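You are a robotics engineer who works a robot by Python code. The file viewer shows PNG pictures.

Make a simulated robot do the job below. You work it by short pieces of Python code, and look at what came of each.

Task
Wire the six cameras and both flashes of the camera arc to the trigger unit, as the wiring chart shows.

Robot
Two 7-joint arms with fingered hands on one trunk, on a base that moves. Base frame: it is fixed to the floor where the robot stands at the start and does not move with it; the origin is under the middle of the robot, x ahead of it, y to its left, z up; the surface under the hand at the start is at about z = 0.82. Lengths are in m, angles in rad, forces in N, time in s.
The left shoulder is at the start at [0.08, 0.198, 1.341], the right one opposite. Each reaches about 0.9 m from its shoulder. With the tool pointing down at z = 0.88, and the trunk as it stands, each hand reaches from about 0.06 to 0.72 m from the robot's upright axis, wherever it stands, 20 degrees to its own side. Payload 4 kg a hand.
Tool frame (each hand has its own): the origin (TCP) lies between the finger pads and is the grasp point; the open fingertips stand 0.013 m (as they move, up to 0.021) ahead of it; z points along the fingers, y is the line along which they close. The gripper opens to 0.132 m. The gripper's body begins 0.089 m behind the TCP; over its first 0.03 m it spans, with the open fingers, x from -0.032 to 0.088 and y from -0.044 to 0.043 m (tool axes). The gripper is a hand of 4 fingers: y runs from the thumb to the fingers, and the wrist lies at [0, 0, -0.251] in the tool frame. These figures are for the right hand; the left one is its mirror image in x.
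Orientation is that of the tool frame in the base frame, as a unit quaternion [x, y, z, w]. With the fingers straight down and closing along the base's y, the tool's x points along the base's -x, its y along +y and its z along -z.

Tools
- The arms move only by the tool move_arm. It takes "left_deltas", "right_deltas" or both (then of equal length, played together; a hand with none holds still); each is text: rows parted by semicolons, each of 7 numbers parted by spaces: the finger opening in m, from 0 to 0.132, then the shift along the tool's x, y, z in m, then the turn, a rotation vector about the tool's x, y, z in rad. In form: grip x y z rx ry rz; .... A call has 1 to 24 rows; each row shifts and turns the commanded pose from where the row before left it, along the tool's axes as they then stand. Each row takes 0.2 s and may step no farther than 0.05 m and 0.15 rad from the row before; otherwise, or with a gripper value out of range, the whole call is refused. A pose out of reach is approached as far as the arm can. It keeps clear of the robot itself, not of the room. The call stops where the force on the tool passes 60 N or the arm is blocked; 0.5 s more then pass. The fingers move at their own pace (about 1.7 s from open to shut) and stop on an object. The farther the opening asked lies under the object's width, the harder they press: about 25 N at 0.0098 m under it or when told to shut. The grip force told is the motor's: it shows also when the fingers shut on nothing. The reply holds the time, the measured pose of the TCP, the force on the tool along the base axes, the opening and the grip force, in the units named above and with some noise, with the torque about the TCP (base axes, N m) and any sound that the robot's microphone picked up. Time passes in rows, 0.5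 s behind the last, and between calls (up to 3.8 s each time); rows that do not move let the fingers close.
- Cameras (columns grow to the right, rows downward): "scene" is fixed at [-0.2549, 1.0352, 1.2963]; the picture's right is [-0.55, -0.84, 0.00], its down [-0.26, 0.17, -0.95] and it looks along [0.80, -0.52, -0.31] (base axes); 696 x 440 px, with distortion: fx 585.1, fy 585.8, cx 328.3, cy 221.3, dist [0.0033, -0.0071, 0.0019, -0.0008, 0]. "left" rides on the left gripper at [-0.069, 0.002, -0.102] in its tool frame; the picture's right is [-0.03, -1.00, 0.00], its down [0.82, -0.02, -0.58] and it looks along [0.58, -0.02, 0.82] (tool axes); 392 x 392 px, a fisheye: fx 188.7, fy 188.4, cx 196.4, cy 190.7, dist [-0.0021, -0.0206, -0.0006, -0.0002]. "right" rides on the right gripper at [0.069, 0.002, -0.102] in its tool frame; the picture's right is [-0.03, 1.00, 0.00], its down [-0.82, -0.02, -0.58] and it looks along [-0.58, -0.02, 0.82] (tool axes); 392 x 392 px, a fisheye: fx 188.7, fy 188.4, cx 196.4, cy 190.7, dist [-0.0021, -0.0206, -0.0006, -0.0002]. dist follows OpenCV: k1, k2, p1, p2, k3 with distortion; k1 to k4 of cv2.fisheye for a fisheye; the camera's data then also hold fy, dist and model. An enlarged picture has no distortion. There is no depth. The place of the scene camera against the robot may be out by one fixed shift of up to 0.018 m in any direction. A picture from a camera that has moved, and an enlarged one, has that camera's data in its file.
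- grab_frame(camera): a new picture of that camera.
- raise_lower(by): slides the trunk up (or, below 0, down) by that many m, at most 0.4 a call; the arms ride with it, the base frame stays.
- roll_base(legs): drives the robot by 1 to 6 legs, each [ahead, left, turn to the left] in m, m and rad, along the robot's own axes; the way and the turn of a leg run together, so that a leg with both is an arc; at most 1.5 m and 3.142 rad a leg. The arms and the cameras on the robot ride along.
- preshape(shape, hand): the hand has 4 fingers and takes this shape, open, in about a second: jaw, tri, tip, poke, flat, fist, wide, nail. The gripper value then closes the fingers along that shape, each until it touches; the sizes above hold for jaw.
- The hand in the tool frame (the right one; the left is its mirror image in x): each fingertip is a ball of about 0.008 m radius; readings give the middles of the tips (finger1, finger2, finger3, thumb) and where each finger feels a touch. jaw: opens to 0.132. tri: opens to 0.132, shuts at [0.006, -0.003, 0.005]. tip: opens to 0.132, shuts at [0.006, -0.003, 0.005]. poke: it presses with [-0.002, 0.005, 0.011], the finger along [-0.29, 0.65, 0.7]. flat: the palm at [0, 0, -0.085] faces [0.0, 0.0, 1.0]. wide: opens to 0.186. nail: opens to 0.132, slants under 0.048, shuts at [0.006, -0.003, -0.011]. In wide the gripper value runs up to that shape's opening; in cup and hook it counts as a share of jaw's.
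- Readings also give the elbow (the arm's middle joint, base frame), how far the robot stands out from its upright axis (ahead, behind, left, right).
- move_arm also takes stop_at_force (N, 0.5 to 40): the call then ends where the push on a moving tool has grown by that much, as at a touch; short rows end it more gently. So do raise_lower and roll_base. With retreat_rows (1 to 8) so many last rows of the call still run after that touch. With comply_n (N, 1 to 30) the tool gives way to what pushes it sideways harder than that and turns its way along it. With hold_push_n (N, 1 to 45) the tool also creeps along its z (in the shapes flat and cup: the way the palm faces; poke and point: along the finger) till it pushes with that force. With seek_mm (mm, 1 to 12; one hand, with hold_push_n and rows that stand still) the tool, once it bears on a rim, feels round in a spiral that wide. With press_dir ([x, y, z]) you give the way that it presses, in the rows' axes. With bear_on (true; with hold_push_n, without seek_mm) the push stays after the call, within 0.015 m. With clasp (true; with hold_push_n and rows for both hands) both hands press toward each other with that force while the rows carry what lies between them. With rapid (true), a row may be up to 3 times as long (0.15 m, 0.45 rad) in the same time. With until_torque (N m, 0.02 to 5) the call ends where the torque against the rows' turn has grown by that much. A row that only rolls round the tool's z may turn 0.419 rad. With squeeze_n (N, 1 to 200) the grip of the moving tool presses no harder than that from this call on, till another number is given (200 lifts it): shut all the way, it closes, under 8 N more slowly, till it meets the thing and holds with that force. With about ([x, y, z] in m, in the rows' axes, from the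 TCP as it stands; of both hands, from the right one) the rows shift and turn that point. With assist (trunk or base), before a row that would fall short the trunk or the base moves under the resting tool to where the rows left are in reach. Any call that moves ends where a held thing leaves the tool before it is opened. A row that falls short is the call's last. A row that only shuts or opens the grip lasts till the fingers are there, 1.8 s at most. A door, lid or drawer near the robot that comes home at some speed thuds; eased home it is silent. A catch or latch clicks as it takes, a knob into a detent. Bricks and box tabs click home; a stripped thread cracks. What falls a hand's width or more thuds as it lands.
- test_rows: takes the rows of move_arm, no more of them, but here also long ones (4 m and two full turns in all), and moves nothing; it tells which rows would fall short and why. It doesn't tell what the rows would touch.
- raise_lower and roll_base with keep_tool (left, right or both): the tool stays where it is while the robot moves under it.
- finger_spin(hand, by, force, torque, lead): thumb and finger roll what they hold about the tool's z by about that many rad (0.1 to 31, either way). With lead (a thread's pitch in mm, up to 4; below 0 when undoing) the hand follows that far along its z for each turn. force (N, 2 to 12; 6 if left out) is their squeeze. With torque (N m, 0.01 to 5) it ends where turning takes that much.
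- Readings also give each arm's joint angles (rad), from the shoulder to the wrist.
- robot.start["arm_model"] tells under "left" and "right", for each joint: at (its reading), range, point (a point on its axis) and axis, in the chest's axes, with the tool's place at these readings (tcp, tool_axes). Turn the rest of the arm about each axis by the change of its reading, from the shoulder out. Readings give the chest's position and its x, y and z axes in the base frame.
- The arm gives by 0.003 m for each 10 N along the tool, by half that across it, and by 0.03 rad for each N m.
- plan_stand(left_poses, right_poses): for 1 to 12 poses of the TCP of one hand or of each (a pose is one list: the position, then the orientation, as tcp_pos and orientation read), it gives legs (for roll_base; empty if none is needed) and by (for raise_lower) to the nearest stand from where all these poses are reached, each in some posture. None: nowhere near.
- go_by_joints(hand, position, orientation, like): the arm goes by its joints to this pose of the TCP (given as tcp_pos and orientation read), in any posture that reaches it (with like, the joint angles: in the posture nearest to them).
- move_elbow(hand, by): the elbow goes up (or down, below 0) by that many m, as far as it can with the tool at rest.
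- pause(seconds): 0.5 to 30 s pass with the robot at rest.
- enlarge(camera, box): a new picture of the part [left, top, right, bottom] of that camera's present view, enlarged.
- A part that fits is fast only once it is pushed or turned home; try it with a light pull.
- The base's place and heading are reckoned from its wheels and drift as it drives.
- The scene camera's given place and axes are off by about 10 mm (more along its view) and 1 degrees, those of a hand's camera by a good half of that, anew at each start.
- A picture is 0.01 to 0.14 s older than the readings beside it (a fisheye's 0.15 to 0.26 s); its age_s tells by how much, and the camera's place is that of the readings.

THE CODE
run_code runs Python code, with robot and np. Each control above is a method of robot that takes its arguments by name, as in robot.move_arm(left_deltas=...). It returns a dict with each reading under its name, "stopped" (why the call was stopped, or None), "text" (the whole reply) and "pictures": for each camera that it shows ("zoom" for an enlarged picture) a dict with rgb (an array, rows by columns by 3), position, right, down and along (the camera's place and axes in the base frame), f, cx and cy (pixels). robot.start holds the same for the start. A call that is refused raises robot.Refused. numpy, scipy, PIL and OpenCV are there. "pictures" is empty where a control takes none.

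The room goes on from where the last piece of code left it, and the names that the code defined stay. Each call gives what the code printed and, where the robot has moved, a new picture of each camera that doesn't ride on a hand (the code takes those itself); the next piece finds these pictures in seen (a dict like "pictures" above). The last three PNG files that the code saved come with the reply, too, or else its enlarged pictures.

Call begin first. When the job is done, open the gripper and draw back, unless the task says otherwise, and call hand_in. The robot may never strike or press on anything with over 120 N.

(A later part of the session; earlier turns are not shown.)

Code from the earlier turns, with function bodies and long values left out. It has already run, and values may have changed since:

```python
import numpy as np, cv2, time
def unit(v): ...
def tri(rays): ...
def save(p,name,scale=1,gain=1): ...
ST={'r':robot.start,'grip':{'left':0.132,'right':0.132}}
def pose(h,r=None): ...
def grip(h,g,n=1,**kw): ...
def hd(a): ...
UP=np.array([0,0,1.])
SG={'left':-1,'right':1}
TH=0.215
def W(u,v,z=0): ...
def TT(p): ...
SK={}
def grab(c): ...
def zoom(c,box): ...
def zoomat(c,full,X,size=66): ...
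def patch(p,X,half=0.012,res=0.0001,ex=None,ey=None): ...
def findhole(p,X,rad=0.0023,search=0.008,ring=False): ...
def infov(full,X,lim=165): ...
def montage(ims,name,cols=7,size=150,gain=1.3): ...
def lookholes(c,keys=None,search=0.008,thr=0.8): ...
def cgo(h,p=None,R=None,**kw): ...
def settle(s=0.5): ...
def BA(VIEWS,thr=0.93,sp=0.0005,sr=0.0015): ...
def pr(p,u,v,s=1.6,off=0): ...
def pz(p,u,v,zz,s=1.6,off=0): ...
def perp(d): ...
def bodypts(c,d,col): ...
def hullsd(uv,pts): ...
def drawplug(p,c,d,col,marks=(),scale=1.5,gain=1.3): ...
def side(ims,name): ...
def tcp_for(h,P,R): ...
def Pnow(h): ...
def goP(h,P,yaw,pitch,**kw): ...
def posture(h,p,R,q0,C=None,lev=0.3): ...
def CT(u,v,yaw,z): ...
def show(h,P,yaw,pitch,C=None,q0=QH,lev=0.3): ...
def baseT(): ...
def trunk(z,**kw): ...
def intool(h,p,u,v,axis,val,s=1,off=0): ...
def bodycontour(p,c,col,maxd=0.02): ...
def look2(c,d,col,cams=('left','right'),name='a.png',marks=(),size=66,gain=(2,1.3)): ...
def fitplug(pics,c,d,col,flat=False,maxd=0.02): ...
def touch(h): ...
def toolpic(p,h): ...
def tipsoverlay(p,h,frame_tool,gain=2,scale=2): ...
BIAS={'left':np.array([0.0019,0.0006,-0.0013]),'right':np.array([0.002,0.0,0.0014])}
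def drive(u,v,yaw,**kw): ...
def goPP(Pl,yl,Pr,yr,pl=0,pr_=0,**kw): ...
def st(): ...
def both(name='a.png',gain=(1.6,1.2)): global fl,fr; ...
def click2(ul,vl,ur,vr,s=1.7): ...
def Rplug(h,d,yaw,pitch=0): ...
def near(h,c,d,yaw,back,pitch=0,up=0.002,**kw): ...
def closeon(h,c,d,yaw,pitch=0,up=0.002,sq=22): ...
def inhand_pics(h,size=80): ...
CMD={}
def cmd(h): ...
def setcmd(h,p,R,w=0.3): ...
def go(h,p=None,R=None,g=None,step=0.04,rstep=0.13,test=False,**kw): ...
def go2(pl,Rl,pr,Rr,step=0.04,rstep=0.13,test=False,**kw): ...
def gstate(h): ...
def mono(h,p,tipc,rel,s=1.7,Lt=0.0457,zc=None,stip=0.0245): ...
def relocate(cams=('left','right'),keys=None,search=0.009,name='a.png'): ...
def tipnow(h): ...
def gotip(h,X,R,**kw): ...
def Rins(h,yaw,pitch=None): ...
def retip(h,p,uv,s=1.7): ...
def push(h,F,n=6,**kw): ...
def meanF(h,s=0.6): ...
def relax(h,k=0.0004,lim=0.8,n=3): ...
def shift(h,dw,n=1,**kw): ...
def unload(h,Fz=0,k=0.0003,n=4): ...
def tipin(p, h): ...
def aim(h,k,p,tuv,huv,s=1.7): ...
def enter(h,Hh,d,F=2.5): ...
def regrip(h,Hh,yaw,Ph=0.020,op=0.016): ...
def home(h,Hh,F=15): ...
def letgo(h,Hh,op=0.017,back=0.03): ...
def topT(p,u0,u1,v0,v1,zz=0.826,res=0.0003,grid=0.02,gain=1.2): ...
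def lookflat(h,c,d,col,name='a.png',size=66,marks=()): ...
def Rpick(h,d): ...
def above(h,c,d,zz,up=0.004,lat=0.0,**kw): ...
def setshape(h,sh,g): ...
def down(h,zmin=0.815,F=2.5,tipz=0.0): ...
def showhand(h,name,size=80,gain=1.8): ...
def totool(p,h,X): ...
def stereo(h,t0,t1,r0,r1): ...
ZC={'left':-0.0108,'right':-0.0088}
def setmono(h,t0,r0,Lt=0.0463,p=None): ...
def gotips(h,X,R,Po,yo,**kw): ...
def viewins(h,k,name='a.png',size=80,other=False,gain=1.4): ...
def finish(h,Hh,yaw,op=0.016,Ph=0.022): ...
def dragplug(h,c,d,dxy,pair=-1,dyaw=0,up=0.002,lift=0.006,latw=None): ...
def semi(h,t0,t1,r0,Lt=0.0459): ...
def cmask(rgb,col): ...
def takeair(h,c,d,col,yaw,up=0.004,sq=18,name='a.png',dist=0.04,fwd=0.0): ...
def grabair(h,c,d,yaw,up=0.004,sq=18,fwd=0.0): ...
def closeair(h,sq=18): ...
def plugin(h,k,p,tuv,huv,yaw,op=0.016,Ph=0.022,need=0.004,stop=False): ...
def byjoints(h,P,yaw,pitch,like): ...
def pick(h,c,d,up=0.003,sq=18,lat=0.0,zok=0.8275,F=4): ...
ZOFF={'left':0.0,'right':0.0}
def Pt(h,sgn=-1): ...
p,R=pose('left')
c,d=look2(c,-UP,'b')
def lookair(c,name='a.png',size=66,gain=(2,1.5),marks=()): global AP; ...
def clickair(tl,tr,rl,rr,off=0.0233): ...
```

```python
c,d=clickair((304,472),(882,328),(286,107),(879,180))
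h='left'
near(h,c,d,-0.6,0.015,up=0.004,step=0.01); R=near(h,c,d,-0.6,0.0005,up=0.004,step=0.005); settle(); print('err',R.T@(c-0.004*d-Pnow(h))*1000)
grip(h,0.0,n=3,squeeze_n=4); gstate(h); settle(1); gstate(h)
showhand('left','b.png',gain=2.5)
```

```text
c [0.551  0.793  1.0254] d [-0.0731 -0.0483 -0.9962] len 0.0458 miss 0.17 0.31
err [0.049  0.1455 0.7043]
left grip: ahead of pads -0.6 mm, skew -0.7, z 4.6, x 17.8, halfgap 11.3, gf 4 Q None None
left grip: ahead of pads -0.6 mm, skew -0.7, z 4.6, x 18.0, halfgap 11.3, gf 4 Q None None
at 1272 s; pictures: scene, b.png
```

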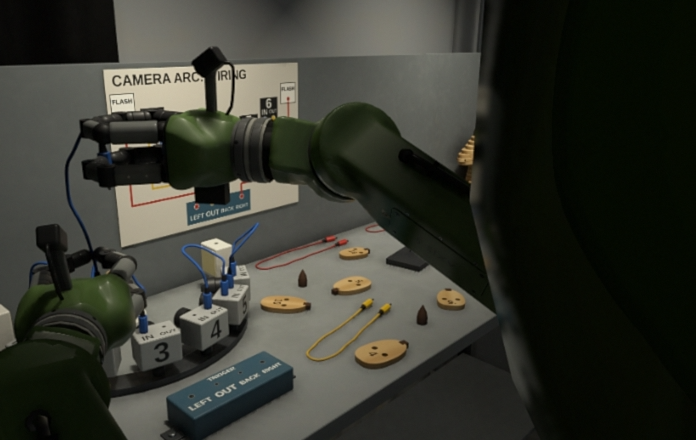

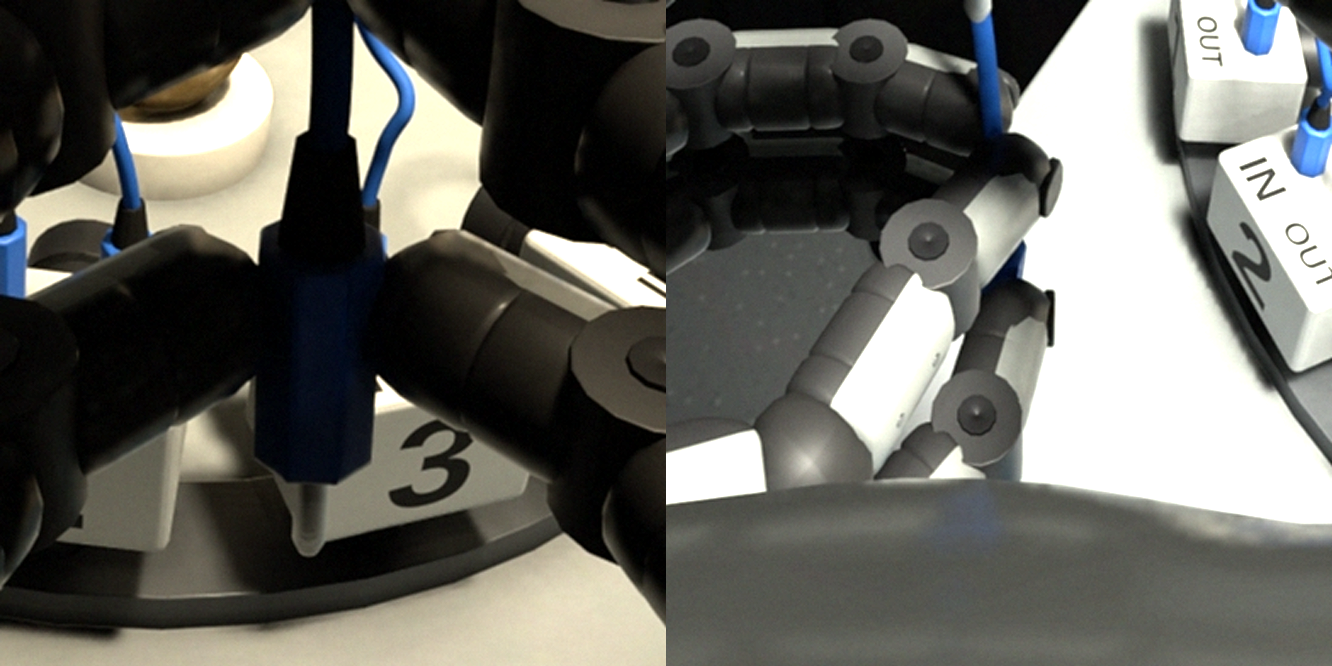

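```python
grip(h,0.0,n=2,squeeze_n=8); gstate(h)
for i in range(8):
    settle(7); a=gstate(h)
    if a is None or abs(a)>0.0025: break
showhand('left','b.png',gain=2.5); gstate('right')
```

```text
left grip: ahead of pads 0.0 mm, skew 0.7, z 5.2, x 18.1, halfgap 11.3, gf 8 Q None None
left grip: ahead of pads -0.6 mm, skew -1.1, z 4.5, x 17.9, halfgap 11.3, gf 8 Q None None
left grip: ahead of pads 0.3 mm, skew -0.1, z 5.5, x 17.8, halfgap 11.3, gf 8 Q None None
left grip: ahead of pads -0.3 mm, skew -0.3, z 4.9, x 17.6, halfgap 11.3, gf 8 Q None None
left grip: ahead of pads -0.3 mm, skew 0.0, z 4.9, x 17.9, halfgap 11.3, gf 8 Q None None
left grip: ahead of pads -0.0 mm, skew -0.1, z 5.2, x 18.1, halfgap 11.3, gf 8 Q None None
left grip: ahead of pads -0.3 mm, skew 0.1, z 4.9, x 17.8, halfgap 11.3, gf 8 Q None None
left grip: ahead of pads 0.0 mm, skew -0.4, z 5.2, x 18.3, halfgap 11.3, gf 8 Q None None
left grip: ahead of pads -0.2 mm, skew 0.2, z 5.0, x 17.7, halfgap 11.3, gf 8 Q None None
right grip: ahead of pads -0.3 mm, skew 0.5, z -12.2, x -18.6, halfgap 10.9, gf 18 Q None None
at 1328 s; pictures: scene, b.png
```

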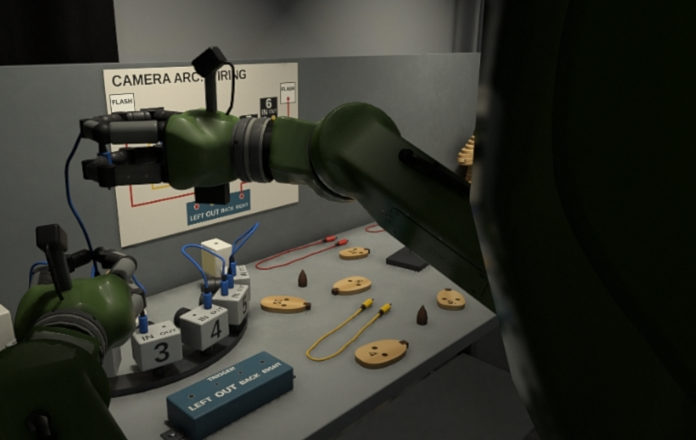

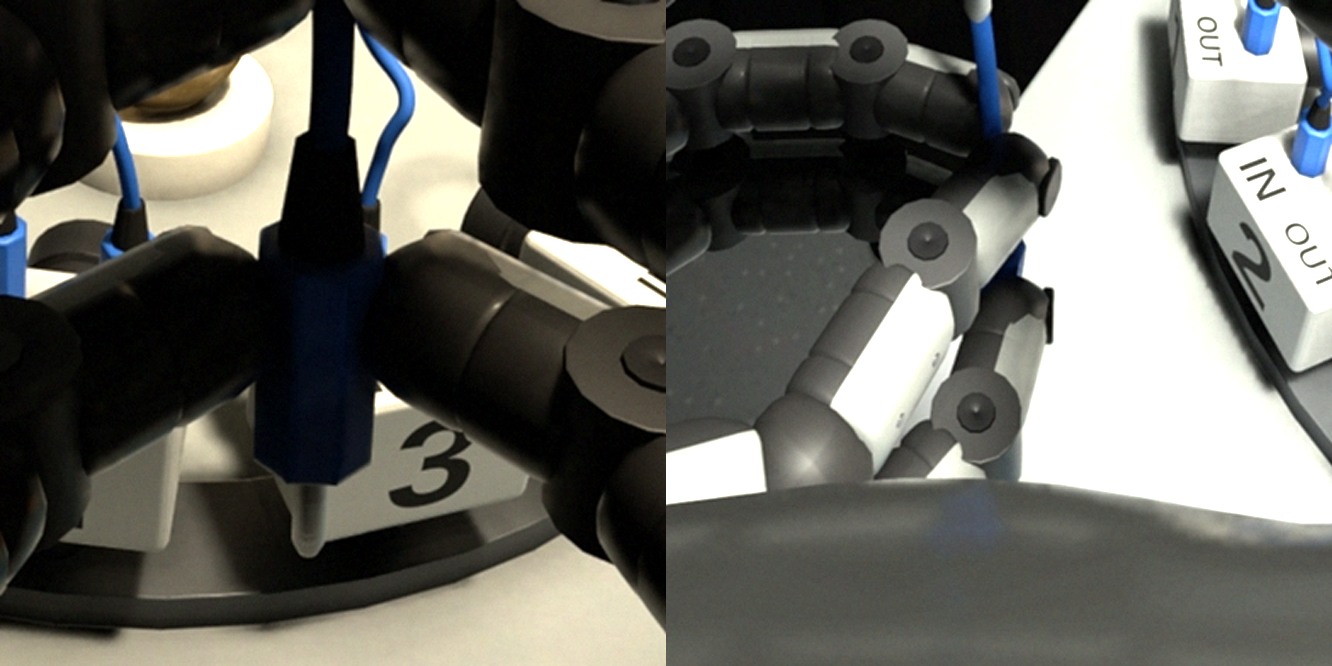

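```python
grip('left',0.0,n=2,squeeze_n=12)
goPP((0.575,0.845,1.09),-0.6,(0.55,0.755,1.14),0.6,step=0.012,rstep=0.06)
goPP((0.60,0.825,1.155),-0.6,(0.57,0.765,1.075),0.6,step=0.012,rstep=0.06); settle()
gstate('left');gstate('right')
showhand('left','b.png',gain=2.2)
```

```text
left grip: ahead of pads -0.5 mm, skew 0.2, z 5.0, x 17.6, halfgap 10.4, gf 12 Q None None
right grip: ahead of pads -0.3 mm, skew 1.3, z -12.2, x -18.5, halfgap 10.9, gf 18 Q None None
at 1333 s; pictures: scene, b.png
```

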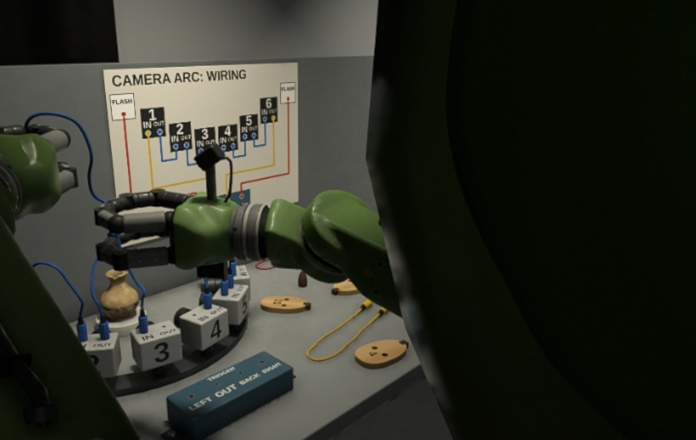

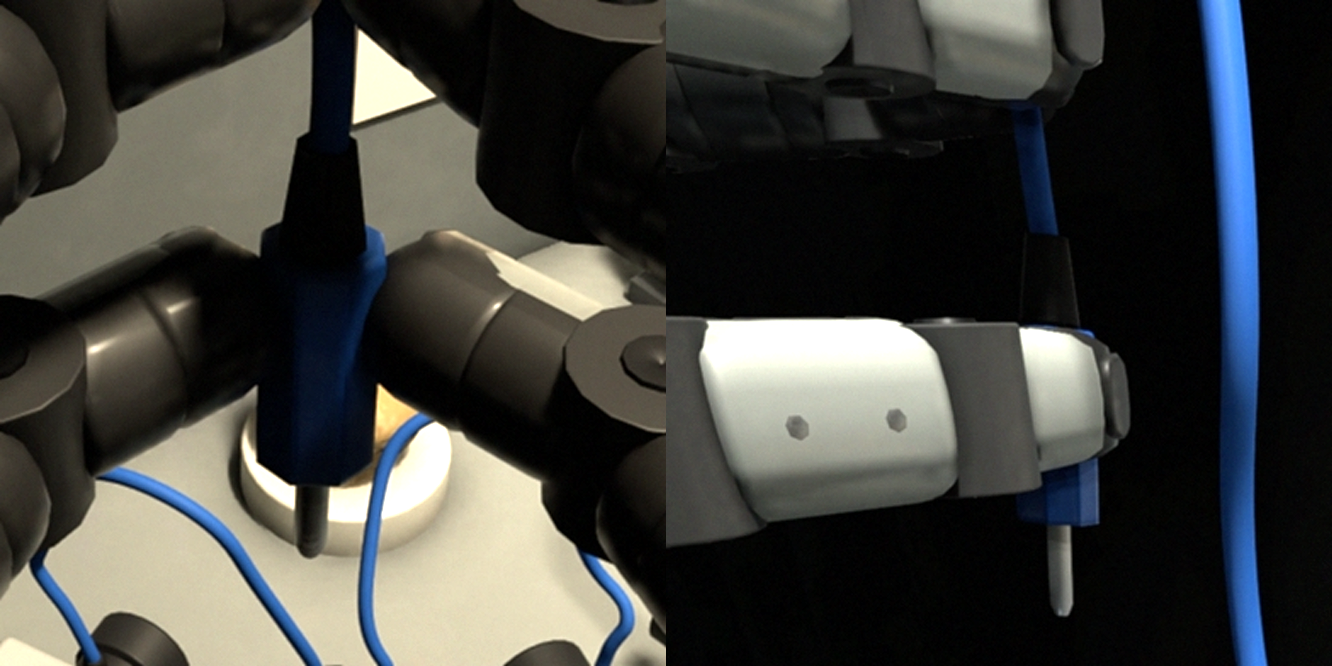

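```python
stereo('left',(309,543),(1062,605),(328,142),(1047,234))
goPP((0.545,0.865,1.14),-0.7,(0.565,0.769,1.10),0.45,step=0.012,rstep=0.06)
goPP((0.520,0.862,1.115),-0.7,(0.560,0.769,1.115),0.40,step=0.012,rstep=0.06)
drive(-0.04,0.70,0.0); CMD.clear()
trunk(1.29); settle(); CMD.clear()
st(); gstate('left');gstate('right')
relocate(search=0.018,name='b.png'); both('a.png'); print(TT(SK['3O']),TT(SK['4I']))
```

```text
left tip [0.0481 0.0013 0.0018] dir [ 0.9944  0.0085 -0.1056] len 0.0463 axis z at pads 0.0048 miss 0.46 0.37
base [-0.0395  0.7099  0.003   1.3876]
left P [0.5816 0.7725 1.0175] yaw -0.69 pitch 0.01 q [0.094, -0.3, 0.658, 1.508, 1.543, -0.969, 0.66] F [0.2, 0.3, 0.0] w 0.0002 touch [None, [0.0178, 0.0057, 0.0056], [0.0183, -0.0041, 0.0042], None]
right P [0.6227 0.6809 1.0191] yaw 0.42 pitch -0.01 q [-0.201, -0.227, 0.641, 1.424, 0.798, -0.389, 0.998] F [0.3, -0.9, -0.8] w 0.0016 touch [None, [-0.0193, 0.006, -0.0124], [-0.0177, -0.0066, -0.0118], None]
t 1344.7 base [-0.0395  0.7099  0.003   1.2914] []
left grip: ahead of pads -0.6 mm, skew 1.4, z 4.9, x 18.1, halfgap 10.4, gf 12 Q None None
right grip: ahead of pads -0.2 mm, skew -0.6, z -12.1, x -18.5, halfgap 10.9, gf 18 Q None None
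shift [ 0.0012 -0.0103] rot -0.0029 [('lFL', [4.1, 0.2]), ('l1I', [-13.5, -11.0]), ('l4I', [2.1, 0.4]), ('l4O', [-8.8, 26.2]), ('rFR', [2.1, -0.7])]
[0.652  0.6621 0.8973] [0.6507 0.6126 0.8972]
at 1345 s; pictures: scene, b.png, a.png
```

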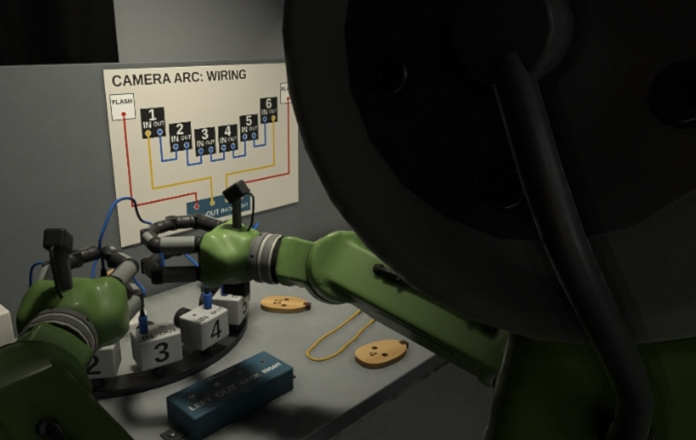

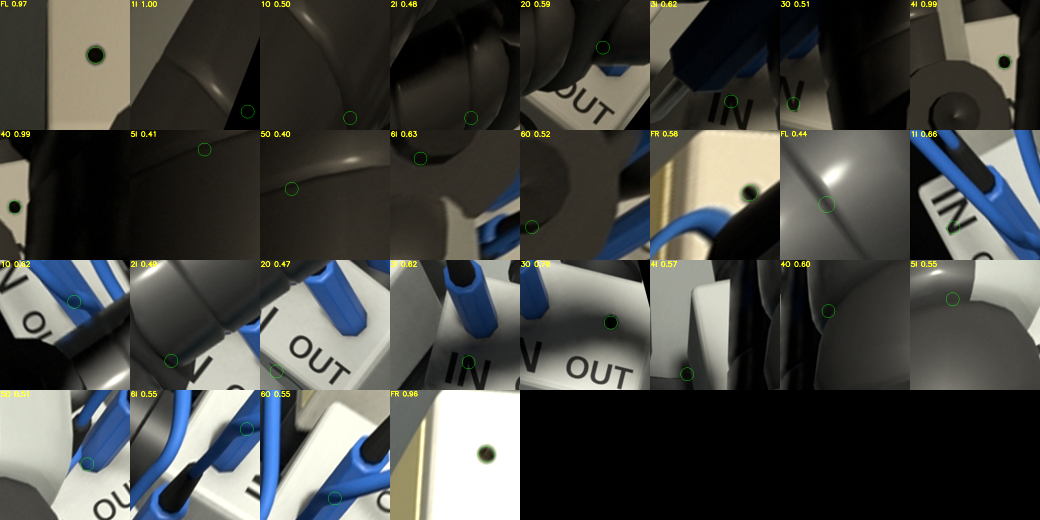

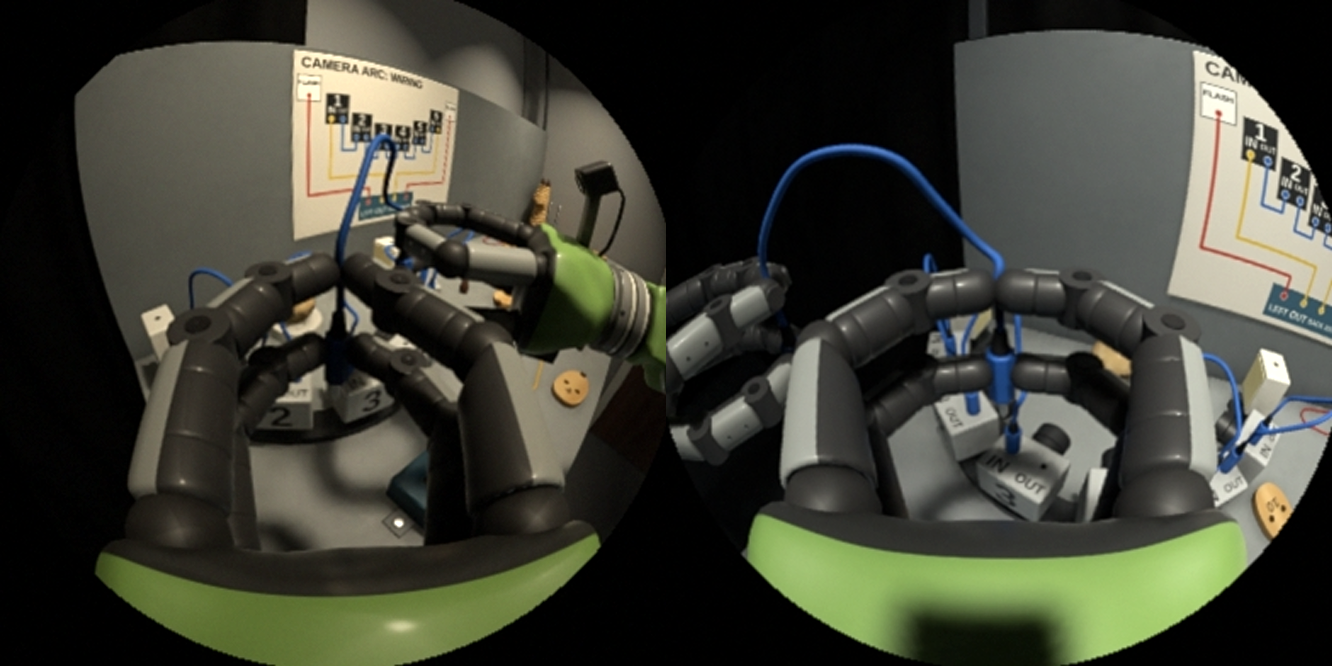

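```python
for k in SK: SK[k]=SK[k]+np.array([0.0025,0,0])
Ri=Rins('right',0.40); t=TT(SK['3O'])
Pw=(t[0]-0.058,t[1]+0.088,0.985)
gotips('right',SK['3O']+0.016*UP-0.025*hd(TH+0.4),Ri,(Pw[0]-0.01,Pw[1]+0.003,0.995),-0.7)
gotips('right',SK['3O']+0.010*UP,Ri,Pw,-0.7); settle()
st(); both('b.png'); pics=viewins('right','3O')
```

```text
left P [0.5982 0.7513 0.9849] yaw -0.70 pitch -0.00 q [0.031, -0.225, 0.569, 1.422, 1.597, -0.878, 0.511] F [0.2, 0.4, 0.0] w 0.0002 touch [None, [0.0176, 0.0059, 0.0042], [0.0181, -0.0048, 0.0049], None]
right P [0.6563 0.661  0.9344] yaw 0.40 pitch -0.06 q [-0.147, 0.152, 0.002, 1.447, 1.758, -0.283, -0.005] F [-0.1, 0.5, 0.2] w 0.0016 touch [None, [-0.0185, 0.0062, -0.0125], [-0.0178, -0.0061, -0.0117], None]
t 1349.3 base [-0.0395  0.7099  0.003   1.2908] []
at 1350 s; pictures: scene, b.png, a.png
```

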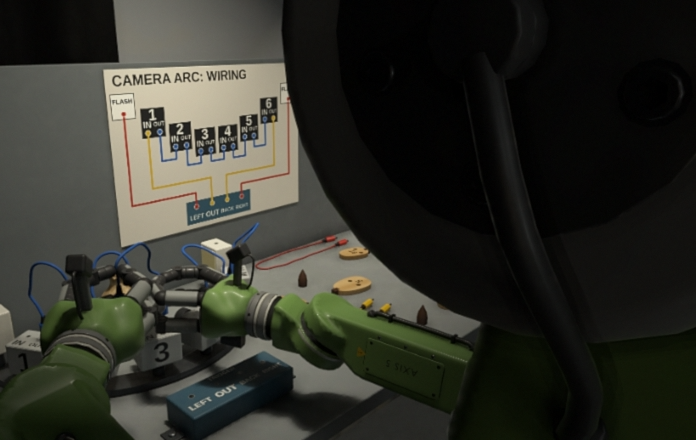

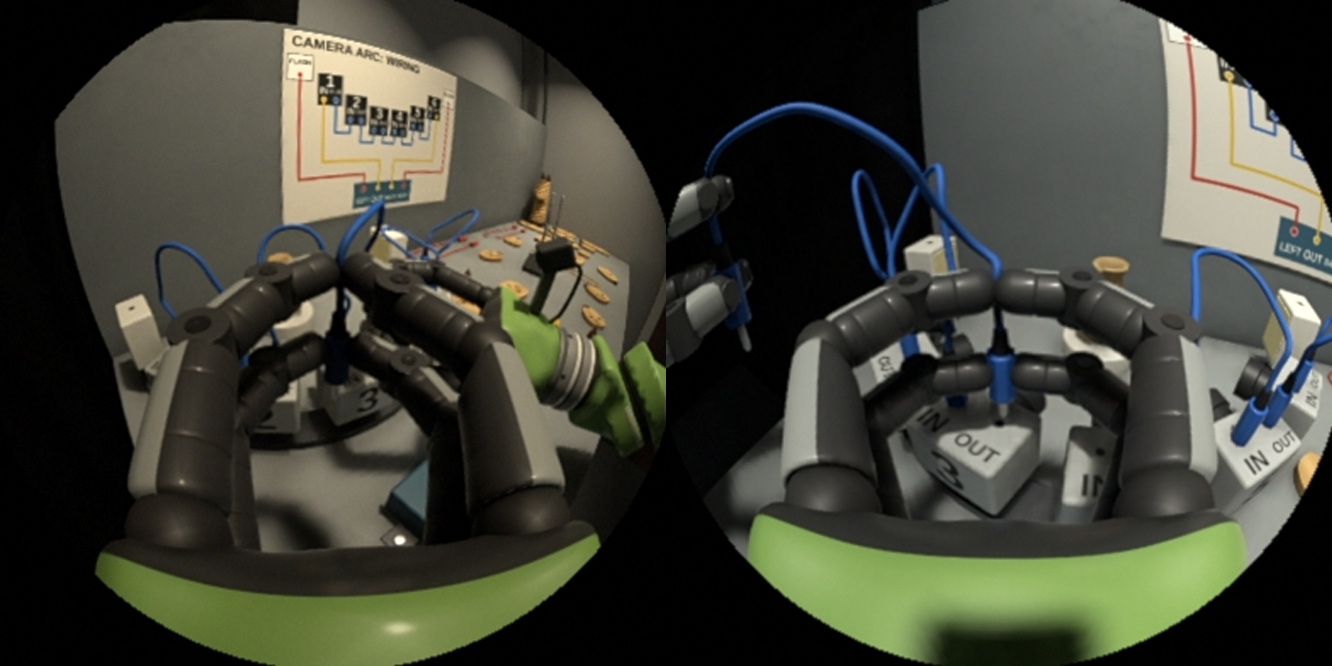

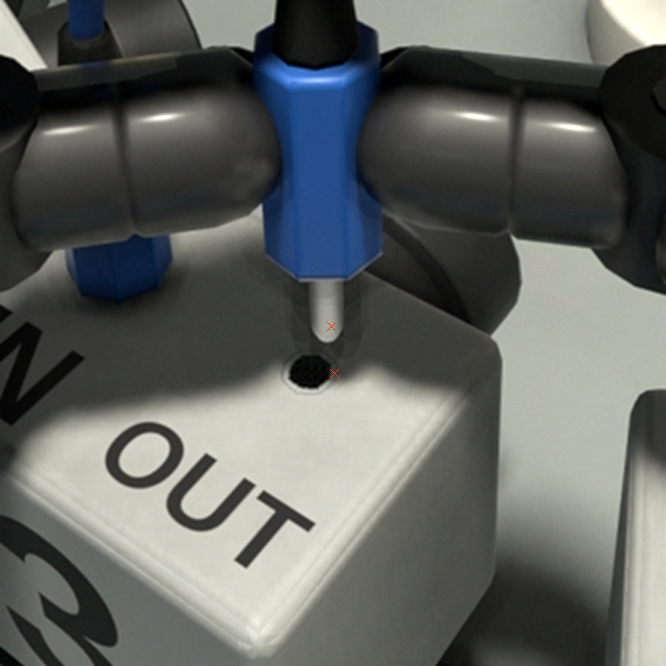

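```python
ok=plugin('right','3O',pics[0],(327,326),(310,372),0.42,op=0.015); print(ok); st(); gstate('left')
```

```text
hole-tip [-0.5178  2.2697 -7.9434] hole-map [-1.2371  2.2181  0.    ]
STOP stopped in row 12 (right hand): the force on the tool changed by as much as was asked; the commanded pose now lies on the row's line, as far along as the tool got
tip depth 0.7 F [0.21, -0.65, 1.28]
moved [ 0.5  1.  -3.3] F [-0.1, -0.69, 2.84] [-2.0, -1.2, 1.6] M [-0.03, 0.05, 0.02] []
right grip: ahead of pads -0.2 mm, skew 0.3, z -12.1, x -18.0, halfgap 10.9, gf 18 Q None None
depth -4.3 P above top 24.9
 unloaded F [ 0.03 -0.77  2.07] P z 0.9214
 regrip err [-0.6709 -0.3668 -0.1803]
right grip: ahead of pads 0.1 mm, skew 0.5, z -10.9, x -19.0, halfgap 12.3, gf 5 Q None None
 F [ 0.73  0.98 -0.23]
 F [0.85 0.45 0.11]
moved [ 1.2  1.1 -7.5] F [0.06, -0.14, 10.23] [-1.8, -1.4, 15.9] M [-0.15, 0.2, 0.01] ['heard: snap']
right grip: ahead of pads -0.6 mm, skew -1.0, z -12.5, x -18.0, halfgap 10.9, gf 23 Q None None
SNAP P above top 15.0 [None, [-0.0178, 0.0052, -0.013], [-0.0182, -0.0054, -0.012], None]
 unloaded F [0.57 0.79 6.2 ] P z 0.9129
True
left P [0.5969 0.7492 0.9853] yaw -0.70 pitch -0.00 q [0.031, -0.223, 0.569, 1.422, 1.597, -0.878, 0.511] F [0.4, 0.0, -0.5] w 0.0002 touch [None, [0.0174, 0.0062, 0.0041], [0.0184, -0.0053, 0.0047], None]
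right P [0.6277 0.6511 0.9118] yaw 0.42 pitch -0.00 q [-0.119, 0.051, 0.045, 1.494, 1.604, -0.351, 0.145] F [-0.3, 0.1, 0.5] w 0.0159 touch None
t 1372.8 base [-0.0395  0.7099  0.003   1.2907] []
left grip: ahead of pads -1.1 mm, skew -0.6, z 4.4, x 17.9, halfgap 10.4, gf 12 Q None None
at 1373 s; pictures: scene, a.png
```

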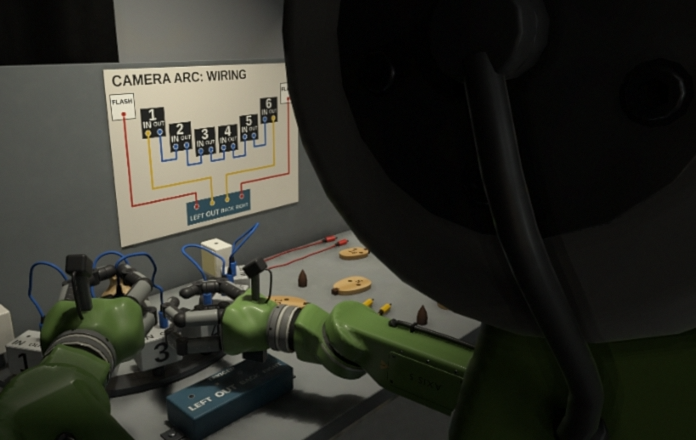

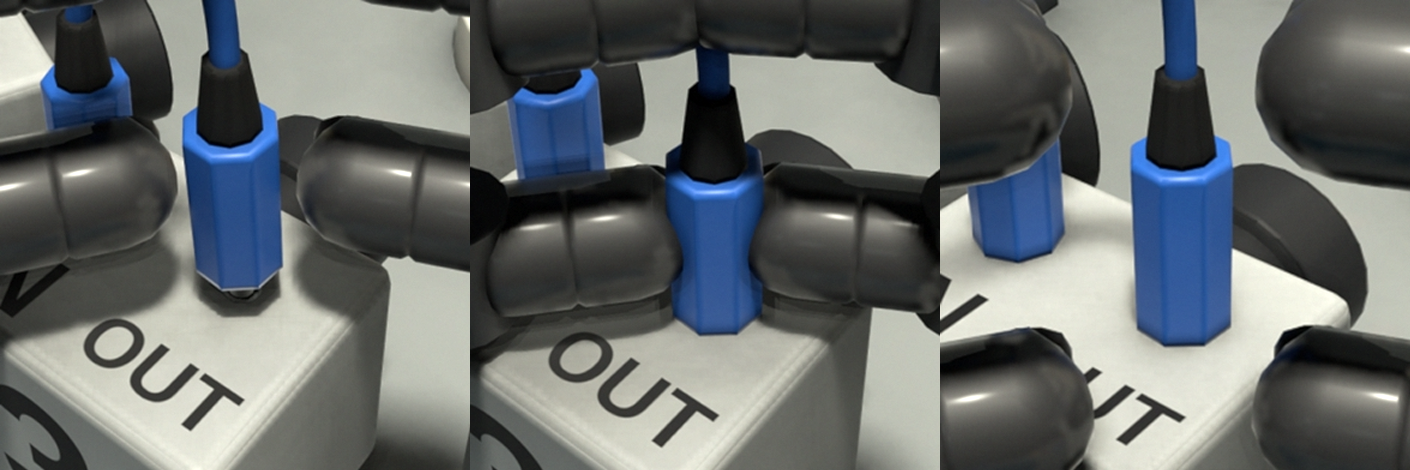

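```python
goP('right',(0.595,0.635,0.93),0.42,0,step=0.01)
goP('right',(0.57,0.53,0.98),0.6,0,step=0.02,rstep=0.08)
goP('right',(0.58,0.46,1.03),0.7,0.1,step=0.02,rstep=0.08)
Ri=Rins('left',-0.22,pitch=-0.05)
goP('left',(0.595,0.68,0.975),-0.45,0,step=0.01,rstep=0.05)
gotip('left',SK['4I']+0.022*UP-0.04*hd(TH-0.22),Ri,step=0.01,rstep=0.05)
gotip('left',SK['4I']+0.009*UP+np.array([-0.001,0.002,0]),Ri,step=0.005); settle()
st(); gstate('left'); both('b.png'); pics=viewins('left','4I',gain=2)
```

```text
left P [0.6542 0.6127 0.9361] yaw -0.22 pitch -0.05 q [-0.572, -0.073, 1.0, 0.398, 0.749, 0.529, 0.595] F [0.0, 0.4, 0.0] w 0.0002 touch [None, [0.0183, 0.0062, 0.0051], [0.0179, -0.005, 0.0053], None]
right P [0.5798 0.4599 1.0298] yaw 0.70 pitch 0.10 q [0.524, 0.093, 0.304, 1.587, 1.784, -1.539, 0.909] F [0.8, -0.2, 0.9] w 0.0159 touch None
t 1384.8 base [-0.0395  0.7099  0.003   1.2905] []
left grip: ahead of pads -0.3 mm, skew -0.2, z 5.2, x 18.1, halfgap 10.4, gf 11 Q None None
at 1385 s; pictures: scene, b.png, a.png
```

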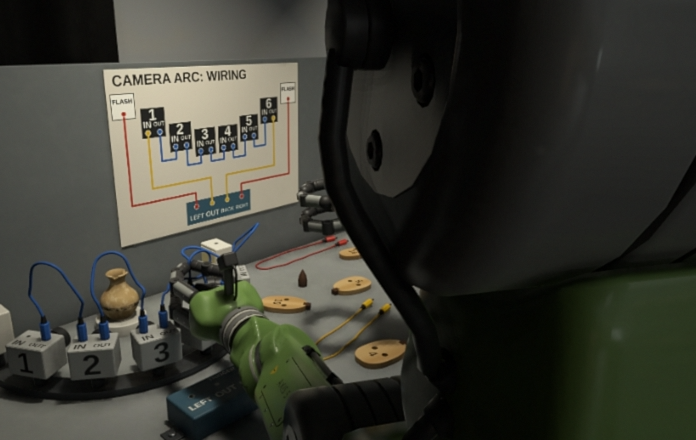

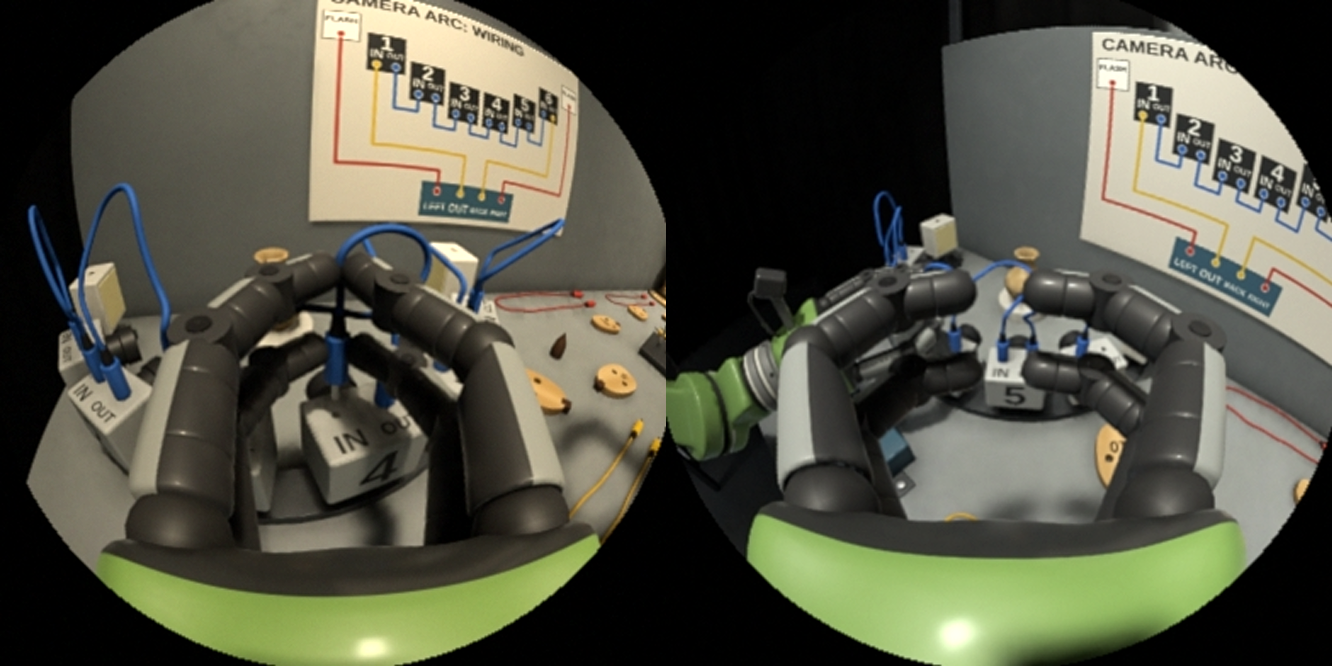

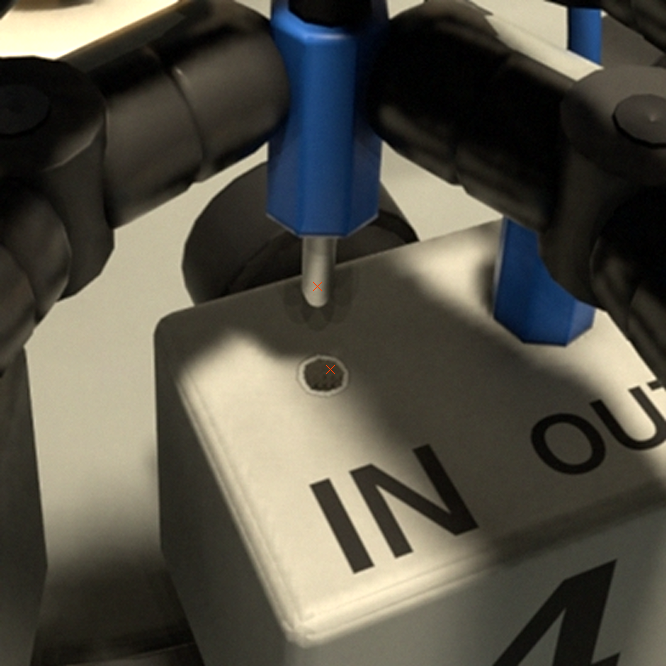

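```python
ok=plugin('left','4I',pics[0],(317,292),(323,375),-0.22,op=0.017); print(ok); st(); both('b.png')
```

```text
hole-tip [ -1.617   -1.0638 -11.2155] hole-map [-0.8757  0.7664  0.    ]
STOP stopped in row 15 (left hand): the force on the tool changed by as much as was asked; the commanded pose now lies on the row's line, as far along as the tool got
tip depth -3.2 F [-0.86, 0.22, -0.41]
moved [ 0.9  0.1 -0.2] F [-0.34, 0.23, 4.14] [0.3, 0.3, 4.2] M [-0.03, -0.02, 0.04] []
left grip: ahead of pads -1.0 mm, skew 0.2, z 4.5, x 18.2, halfgap 10.4, gf 12 Q None None
depth -2.3 P above top 25.4
NOT IN
False
left P [0.6533 0.6121 0.9226] yaw -0.22 pitch -0.06 q [-0.576, -0.04, 0.927, 0.412, 0.696, 0.557, 0.639] F [0.3, 0.3, 4.2] w 0.0002 touch [None, [0.018, 0.0059, 0.0046], [0.0184, -0.0043, 0.0044], None]
right P [0.5795 0.46   1.0299] yaw 0.70 pitch 0.10 q [0.524, 0.094, 0.302, 1.585, 1.784, -1.539, 0.908] F [1.5, -0.8, -0.6] w 0.0159 touch None
t 1390.7 base [-0.0395  0.7099  0.003   1.2905] []
at 1391 s; pictures: scene, a.png, b.png
```

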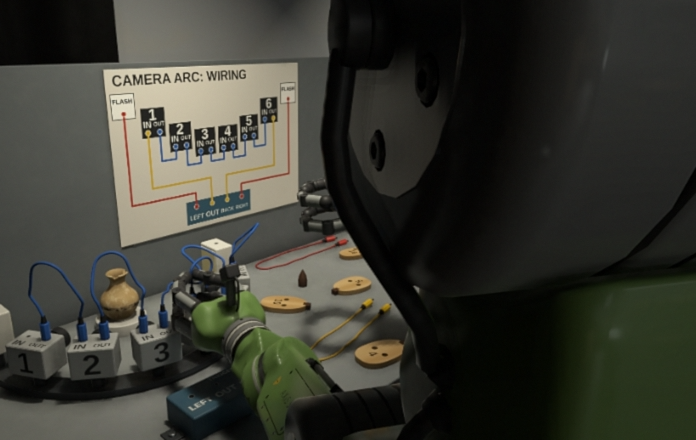

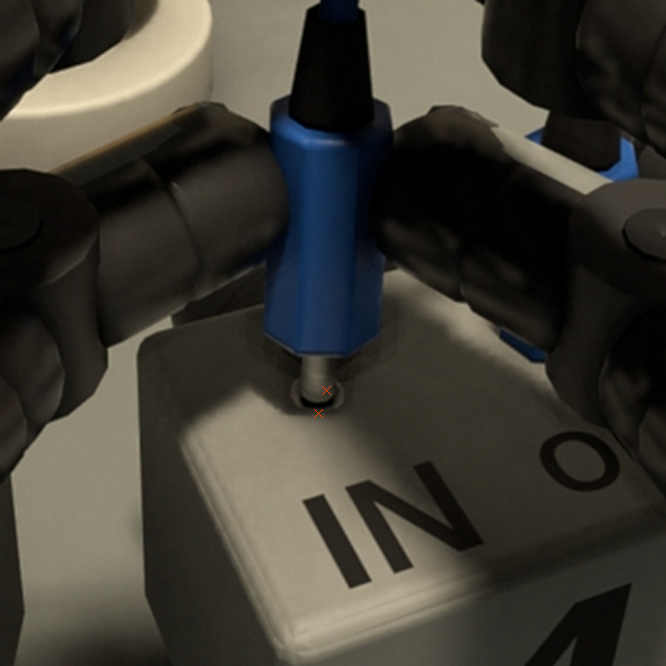

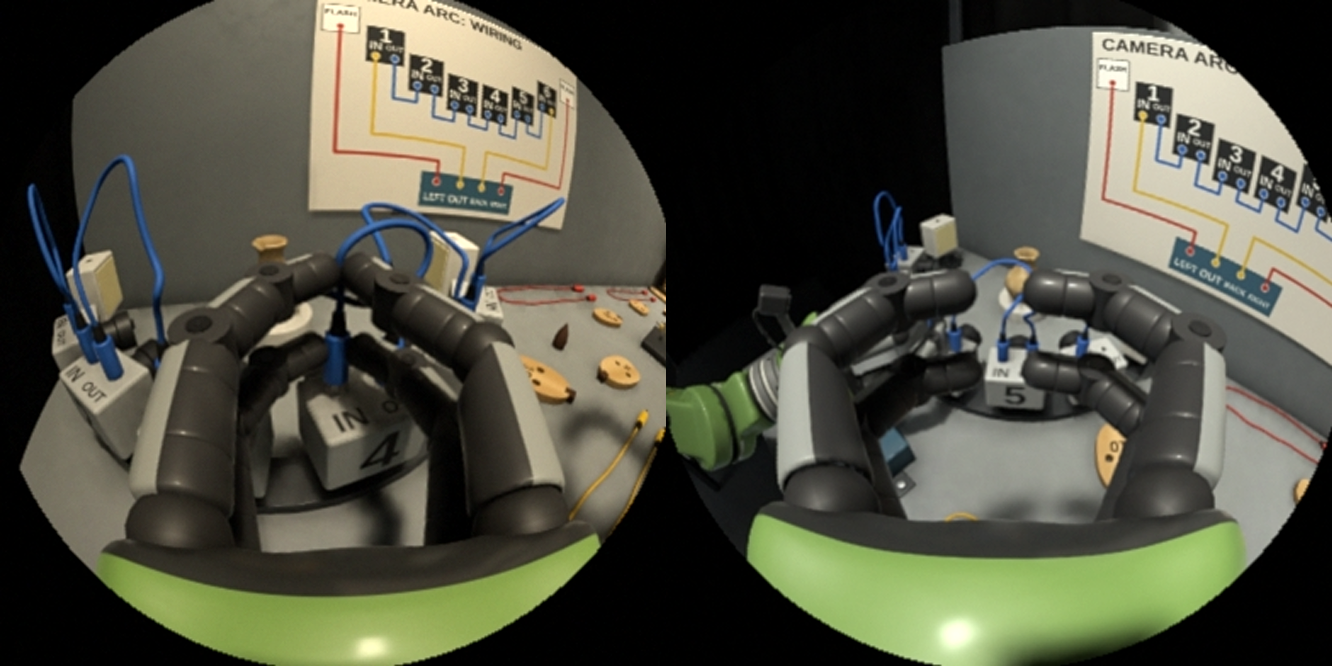

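```python
h='left'; z0=Pnow(h)[2]
shift(h,-0.0008*hd(TH-0.22)); push(h,6,n=6); print('sank %.1f'%((z0-Pnow(h)[2])*1000))
pics=viewins('left','4I',gain=2)
```

```text
moved [-1.5  0.1 -4. ] F [-0.89, 0.23, 4.36] [-2.1, 0.6, 4.5] M [0.02, -0.03, 0.02] []
left grip: ahead of pads -0.5 mm, skew 0.9, z 5.0, x 17.8, halfgap 10.4, gf 12 Q None None
sank 4.0
at 1393 s; pictures: scene, a.png
```

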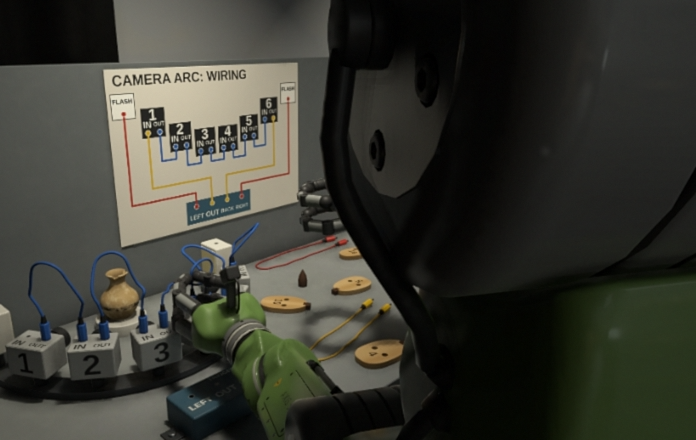

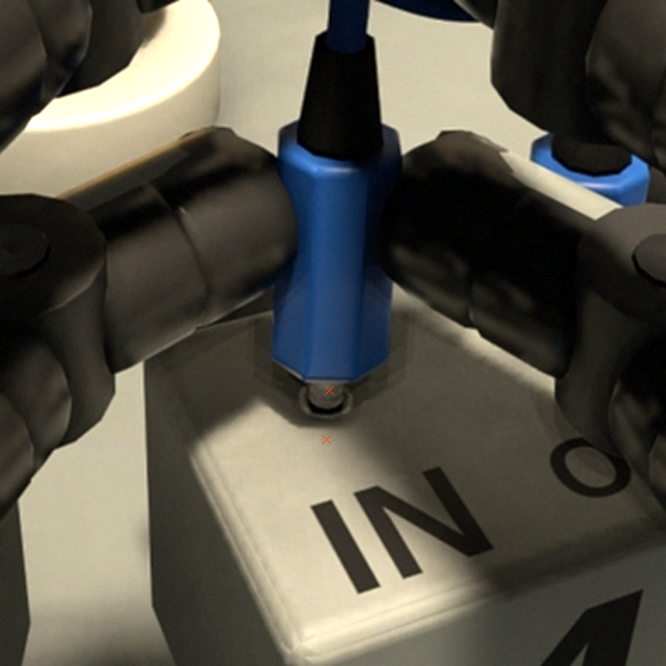

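```python
ok=finish('left',ST['H'],-0.22,op=0.017); print(ok); st(); both('b.png')
```

```text
unloaded F [ 0.27 -0.16  2.48] P z 0.9191
 regrip err [-0.9545 -0.395  -1.7847]
left grip: ahead of pads -0.2 mm, skew 1.3, z 5.4, x 18.1, halfgap 12.1, gf 5 Q None None
 F [0.44 0.16 0.33]
moved [-0.5 -1.9 -7.5] F [-1.28, 0.58, 9.69] [-3.9, 0.2, 15.5] M [0.06, 0.04, -0.03] ['heard: snap']
left grip: ahead of pads -0.5 mm, skew 0.8, z 4.1, x 17.9, halfgap 10.3, gf 23 Q None None
SNAP P above top 13.8 [None, [0.0181, 0.0063, 0.0045], [0.0178, -0.0052, 0.0037], None]
 unloaded F [ 0.95 -1.02  6.17] P z 0.9128
True
left P [0.6232 0.62   0.9108] yaw -0.22 pitch 0.00 q [-0.602, -0.213, 1.098, 0.412, 0.826, 0.538, 0.524] F [0.3, 0.0, -0.2] w 0.0169 touch None
right P [0.5796 0.4591 1.0293] yaw 0.70 pitch 0.10 q [0.524, 0.093, 0.302, 1.587, 1.784, -1.539, 0.909] F [-0.8, 0.0, -0.1] w 0.0159 touch None
t 1412.3 base [-0.0395  0.7099  0.003   1.2907] []
at 1412 s; pictures: scene, a.png, b.png
```

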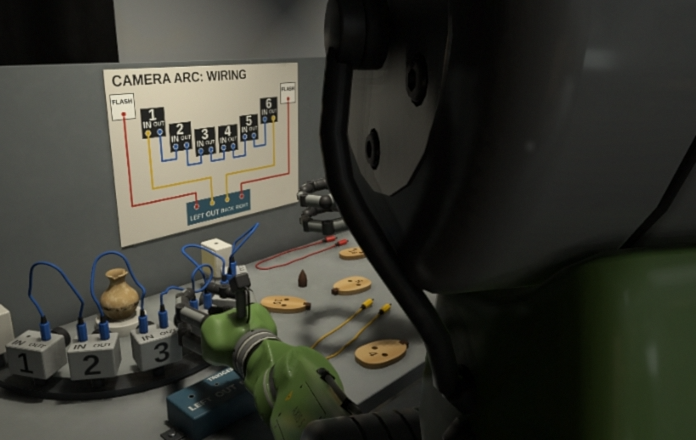

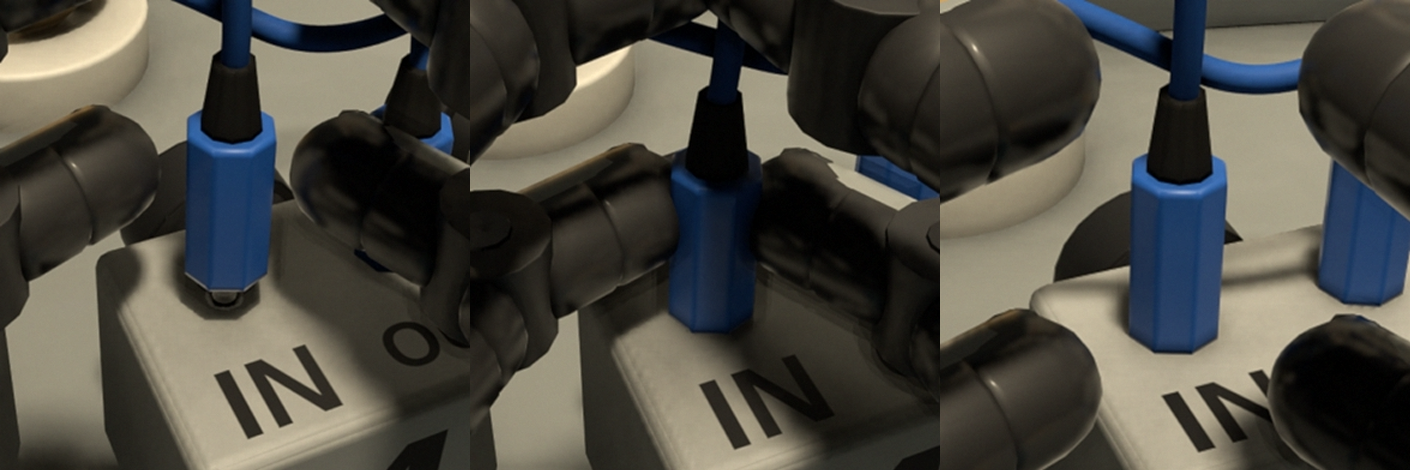

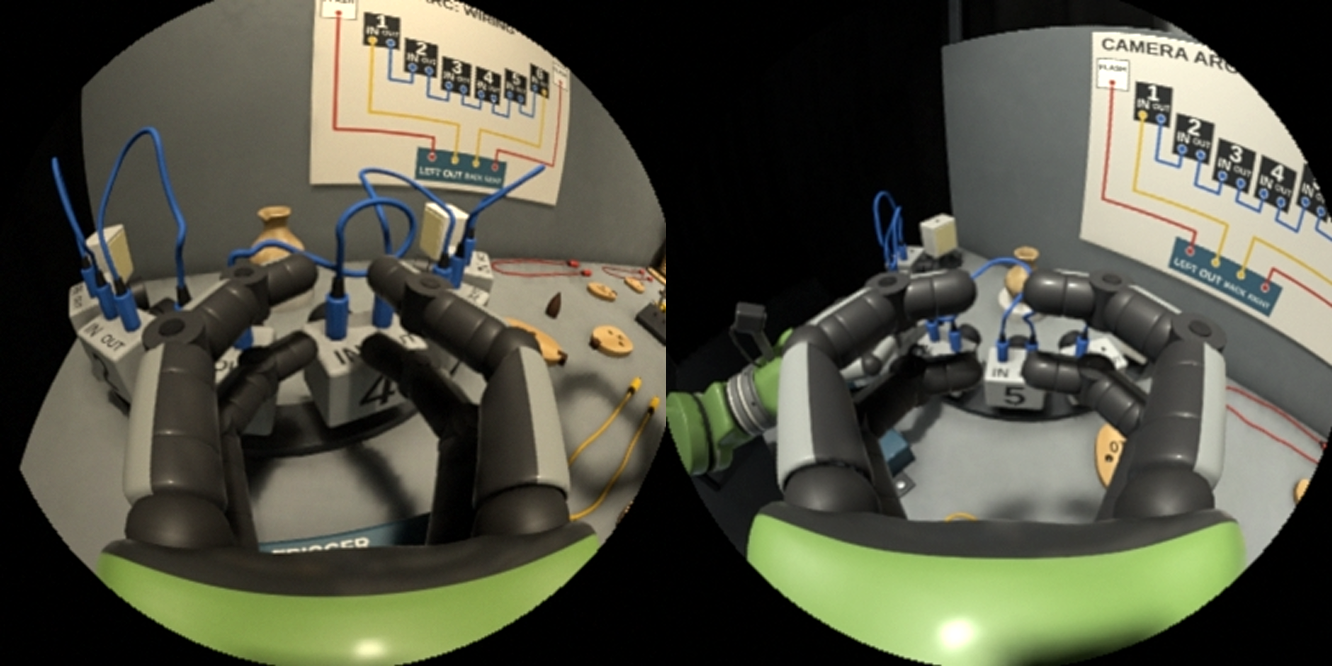

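```python
goP('left',(0.585,0.635,0.93),-0.2,0,step=0.01)
goP('left',(0.575,0.76,0.97),-0.3,0,step=0.02); settle()
def insp(pairs,name='a.png',mm=0.05,cols=5):
    ims=[]; fu={c:grab(c) for c in set(c for c,k in pairs)}
    for c,k in pairs:
        X=SK[k]+0.010*UP; dist=np.linalg.norm(X-fu[c]['position']); size=max(24,min(90,mm/dist*188))
        try:
            z=zoomat(c,fu[c],X,size); im=z['rgb'].astype(float); im=np.clip(255*(im/max(np.percentile(im,98),60))**0.7,0,255).astype(np.uint8)
            im=cv2.resize(im,(270,270),interpolation=cv2.INTER_CUBIC)
        except Exception as e: im=np.zeros((270,270,3),np.uint8)
        im=im.copy(); cv2.putText(im,c[0]+' '+k,(4,16),0,0.6,(255,255,0),2); ims.append(im)
    while len(ims)%cols: ims.append(np.zeros((270,270,3),np.uint8))
    save(np.vstack([np.hstack(ims[i:i+cols]) for i in range(0,len(ims),cols)]),name)
insp([('left',k) for k in ['1O','2I','2O','3I','3O','4I','4O']]+[('right',k) for k in ['3O','4I','4O','5I','5O','6I']])
both('b.png')
```

```text
at 1416 s; pictures: scene, a.png, b.png
```

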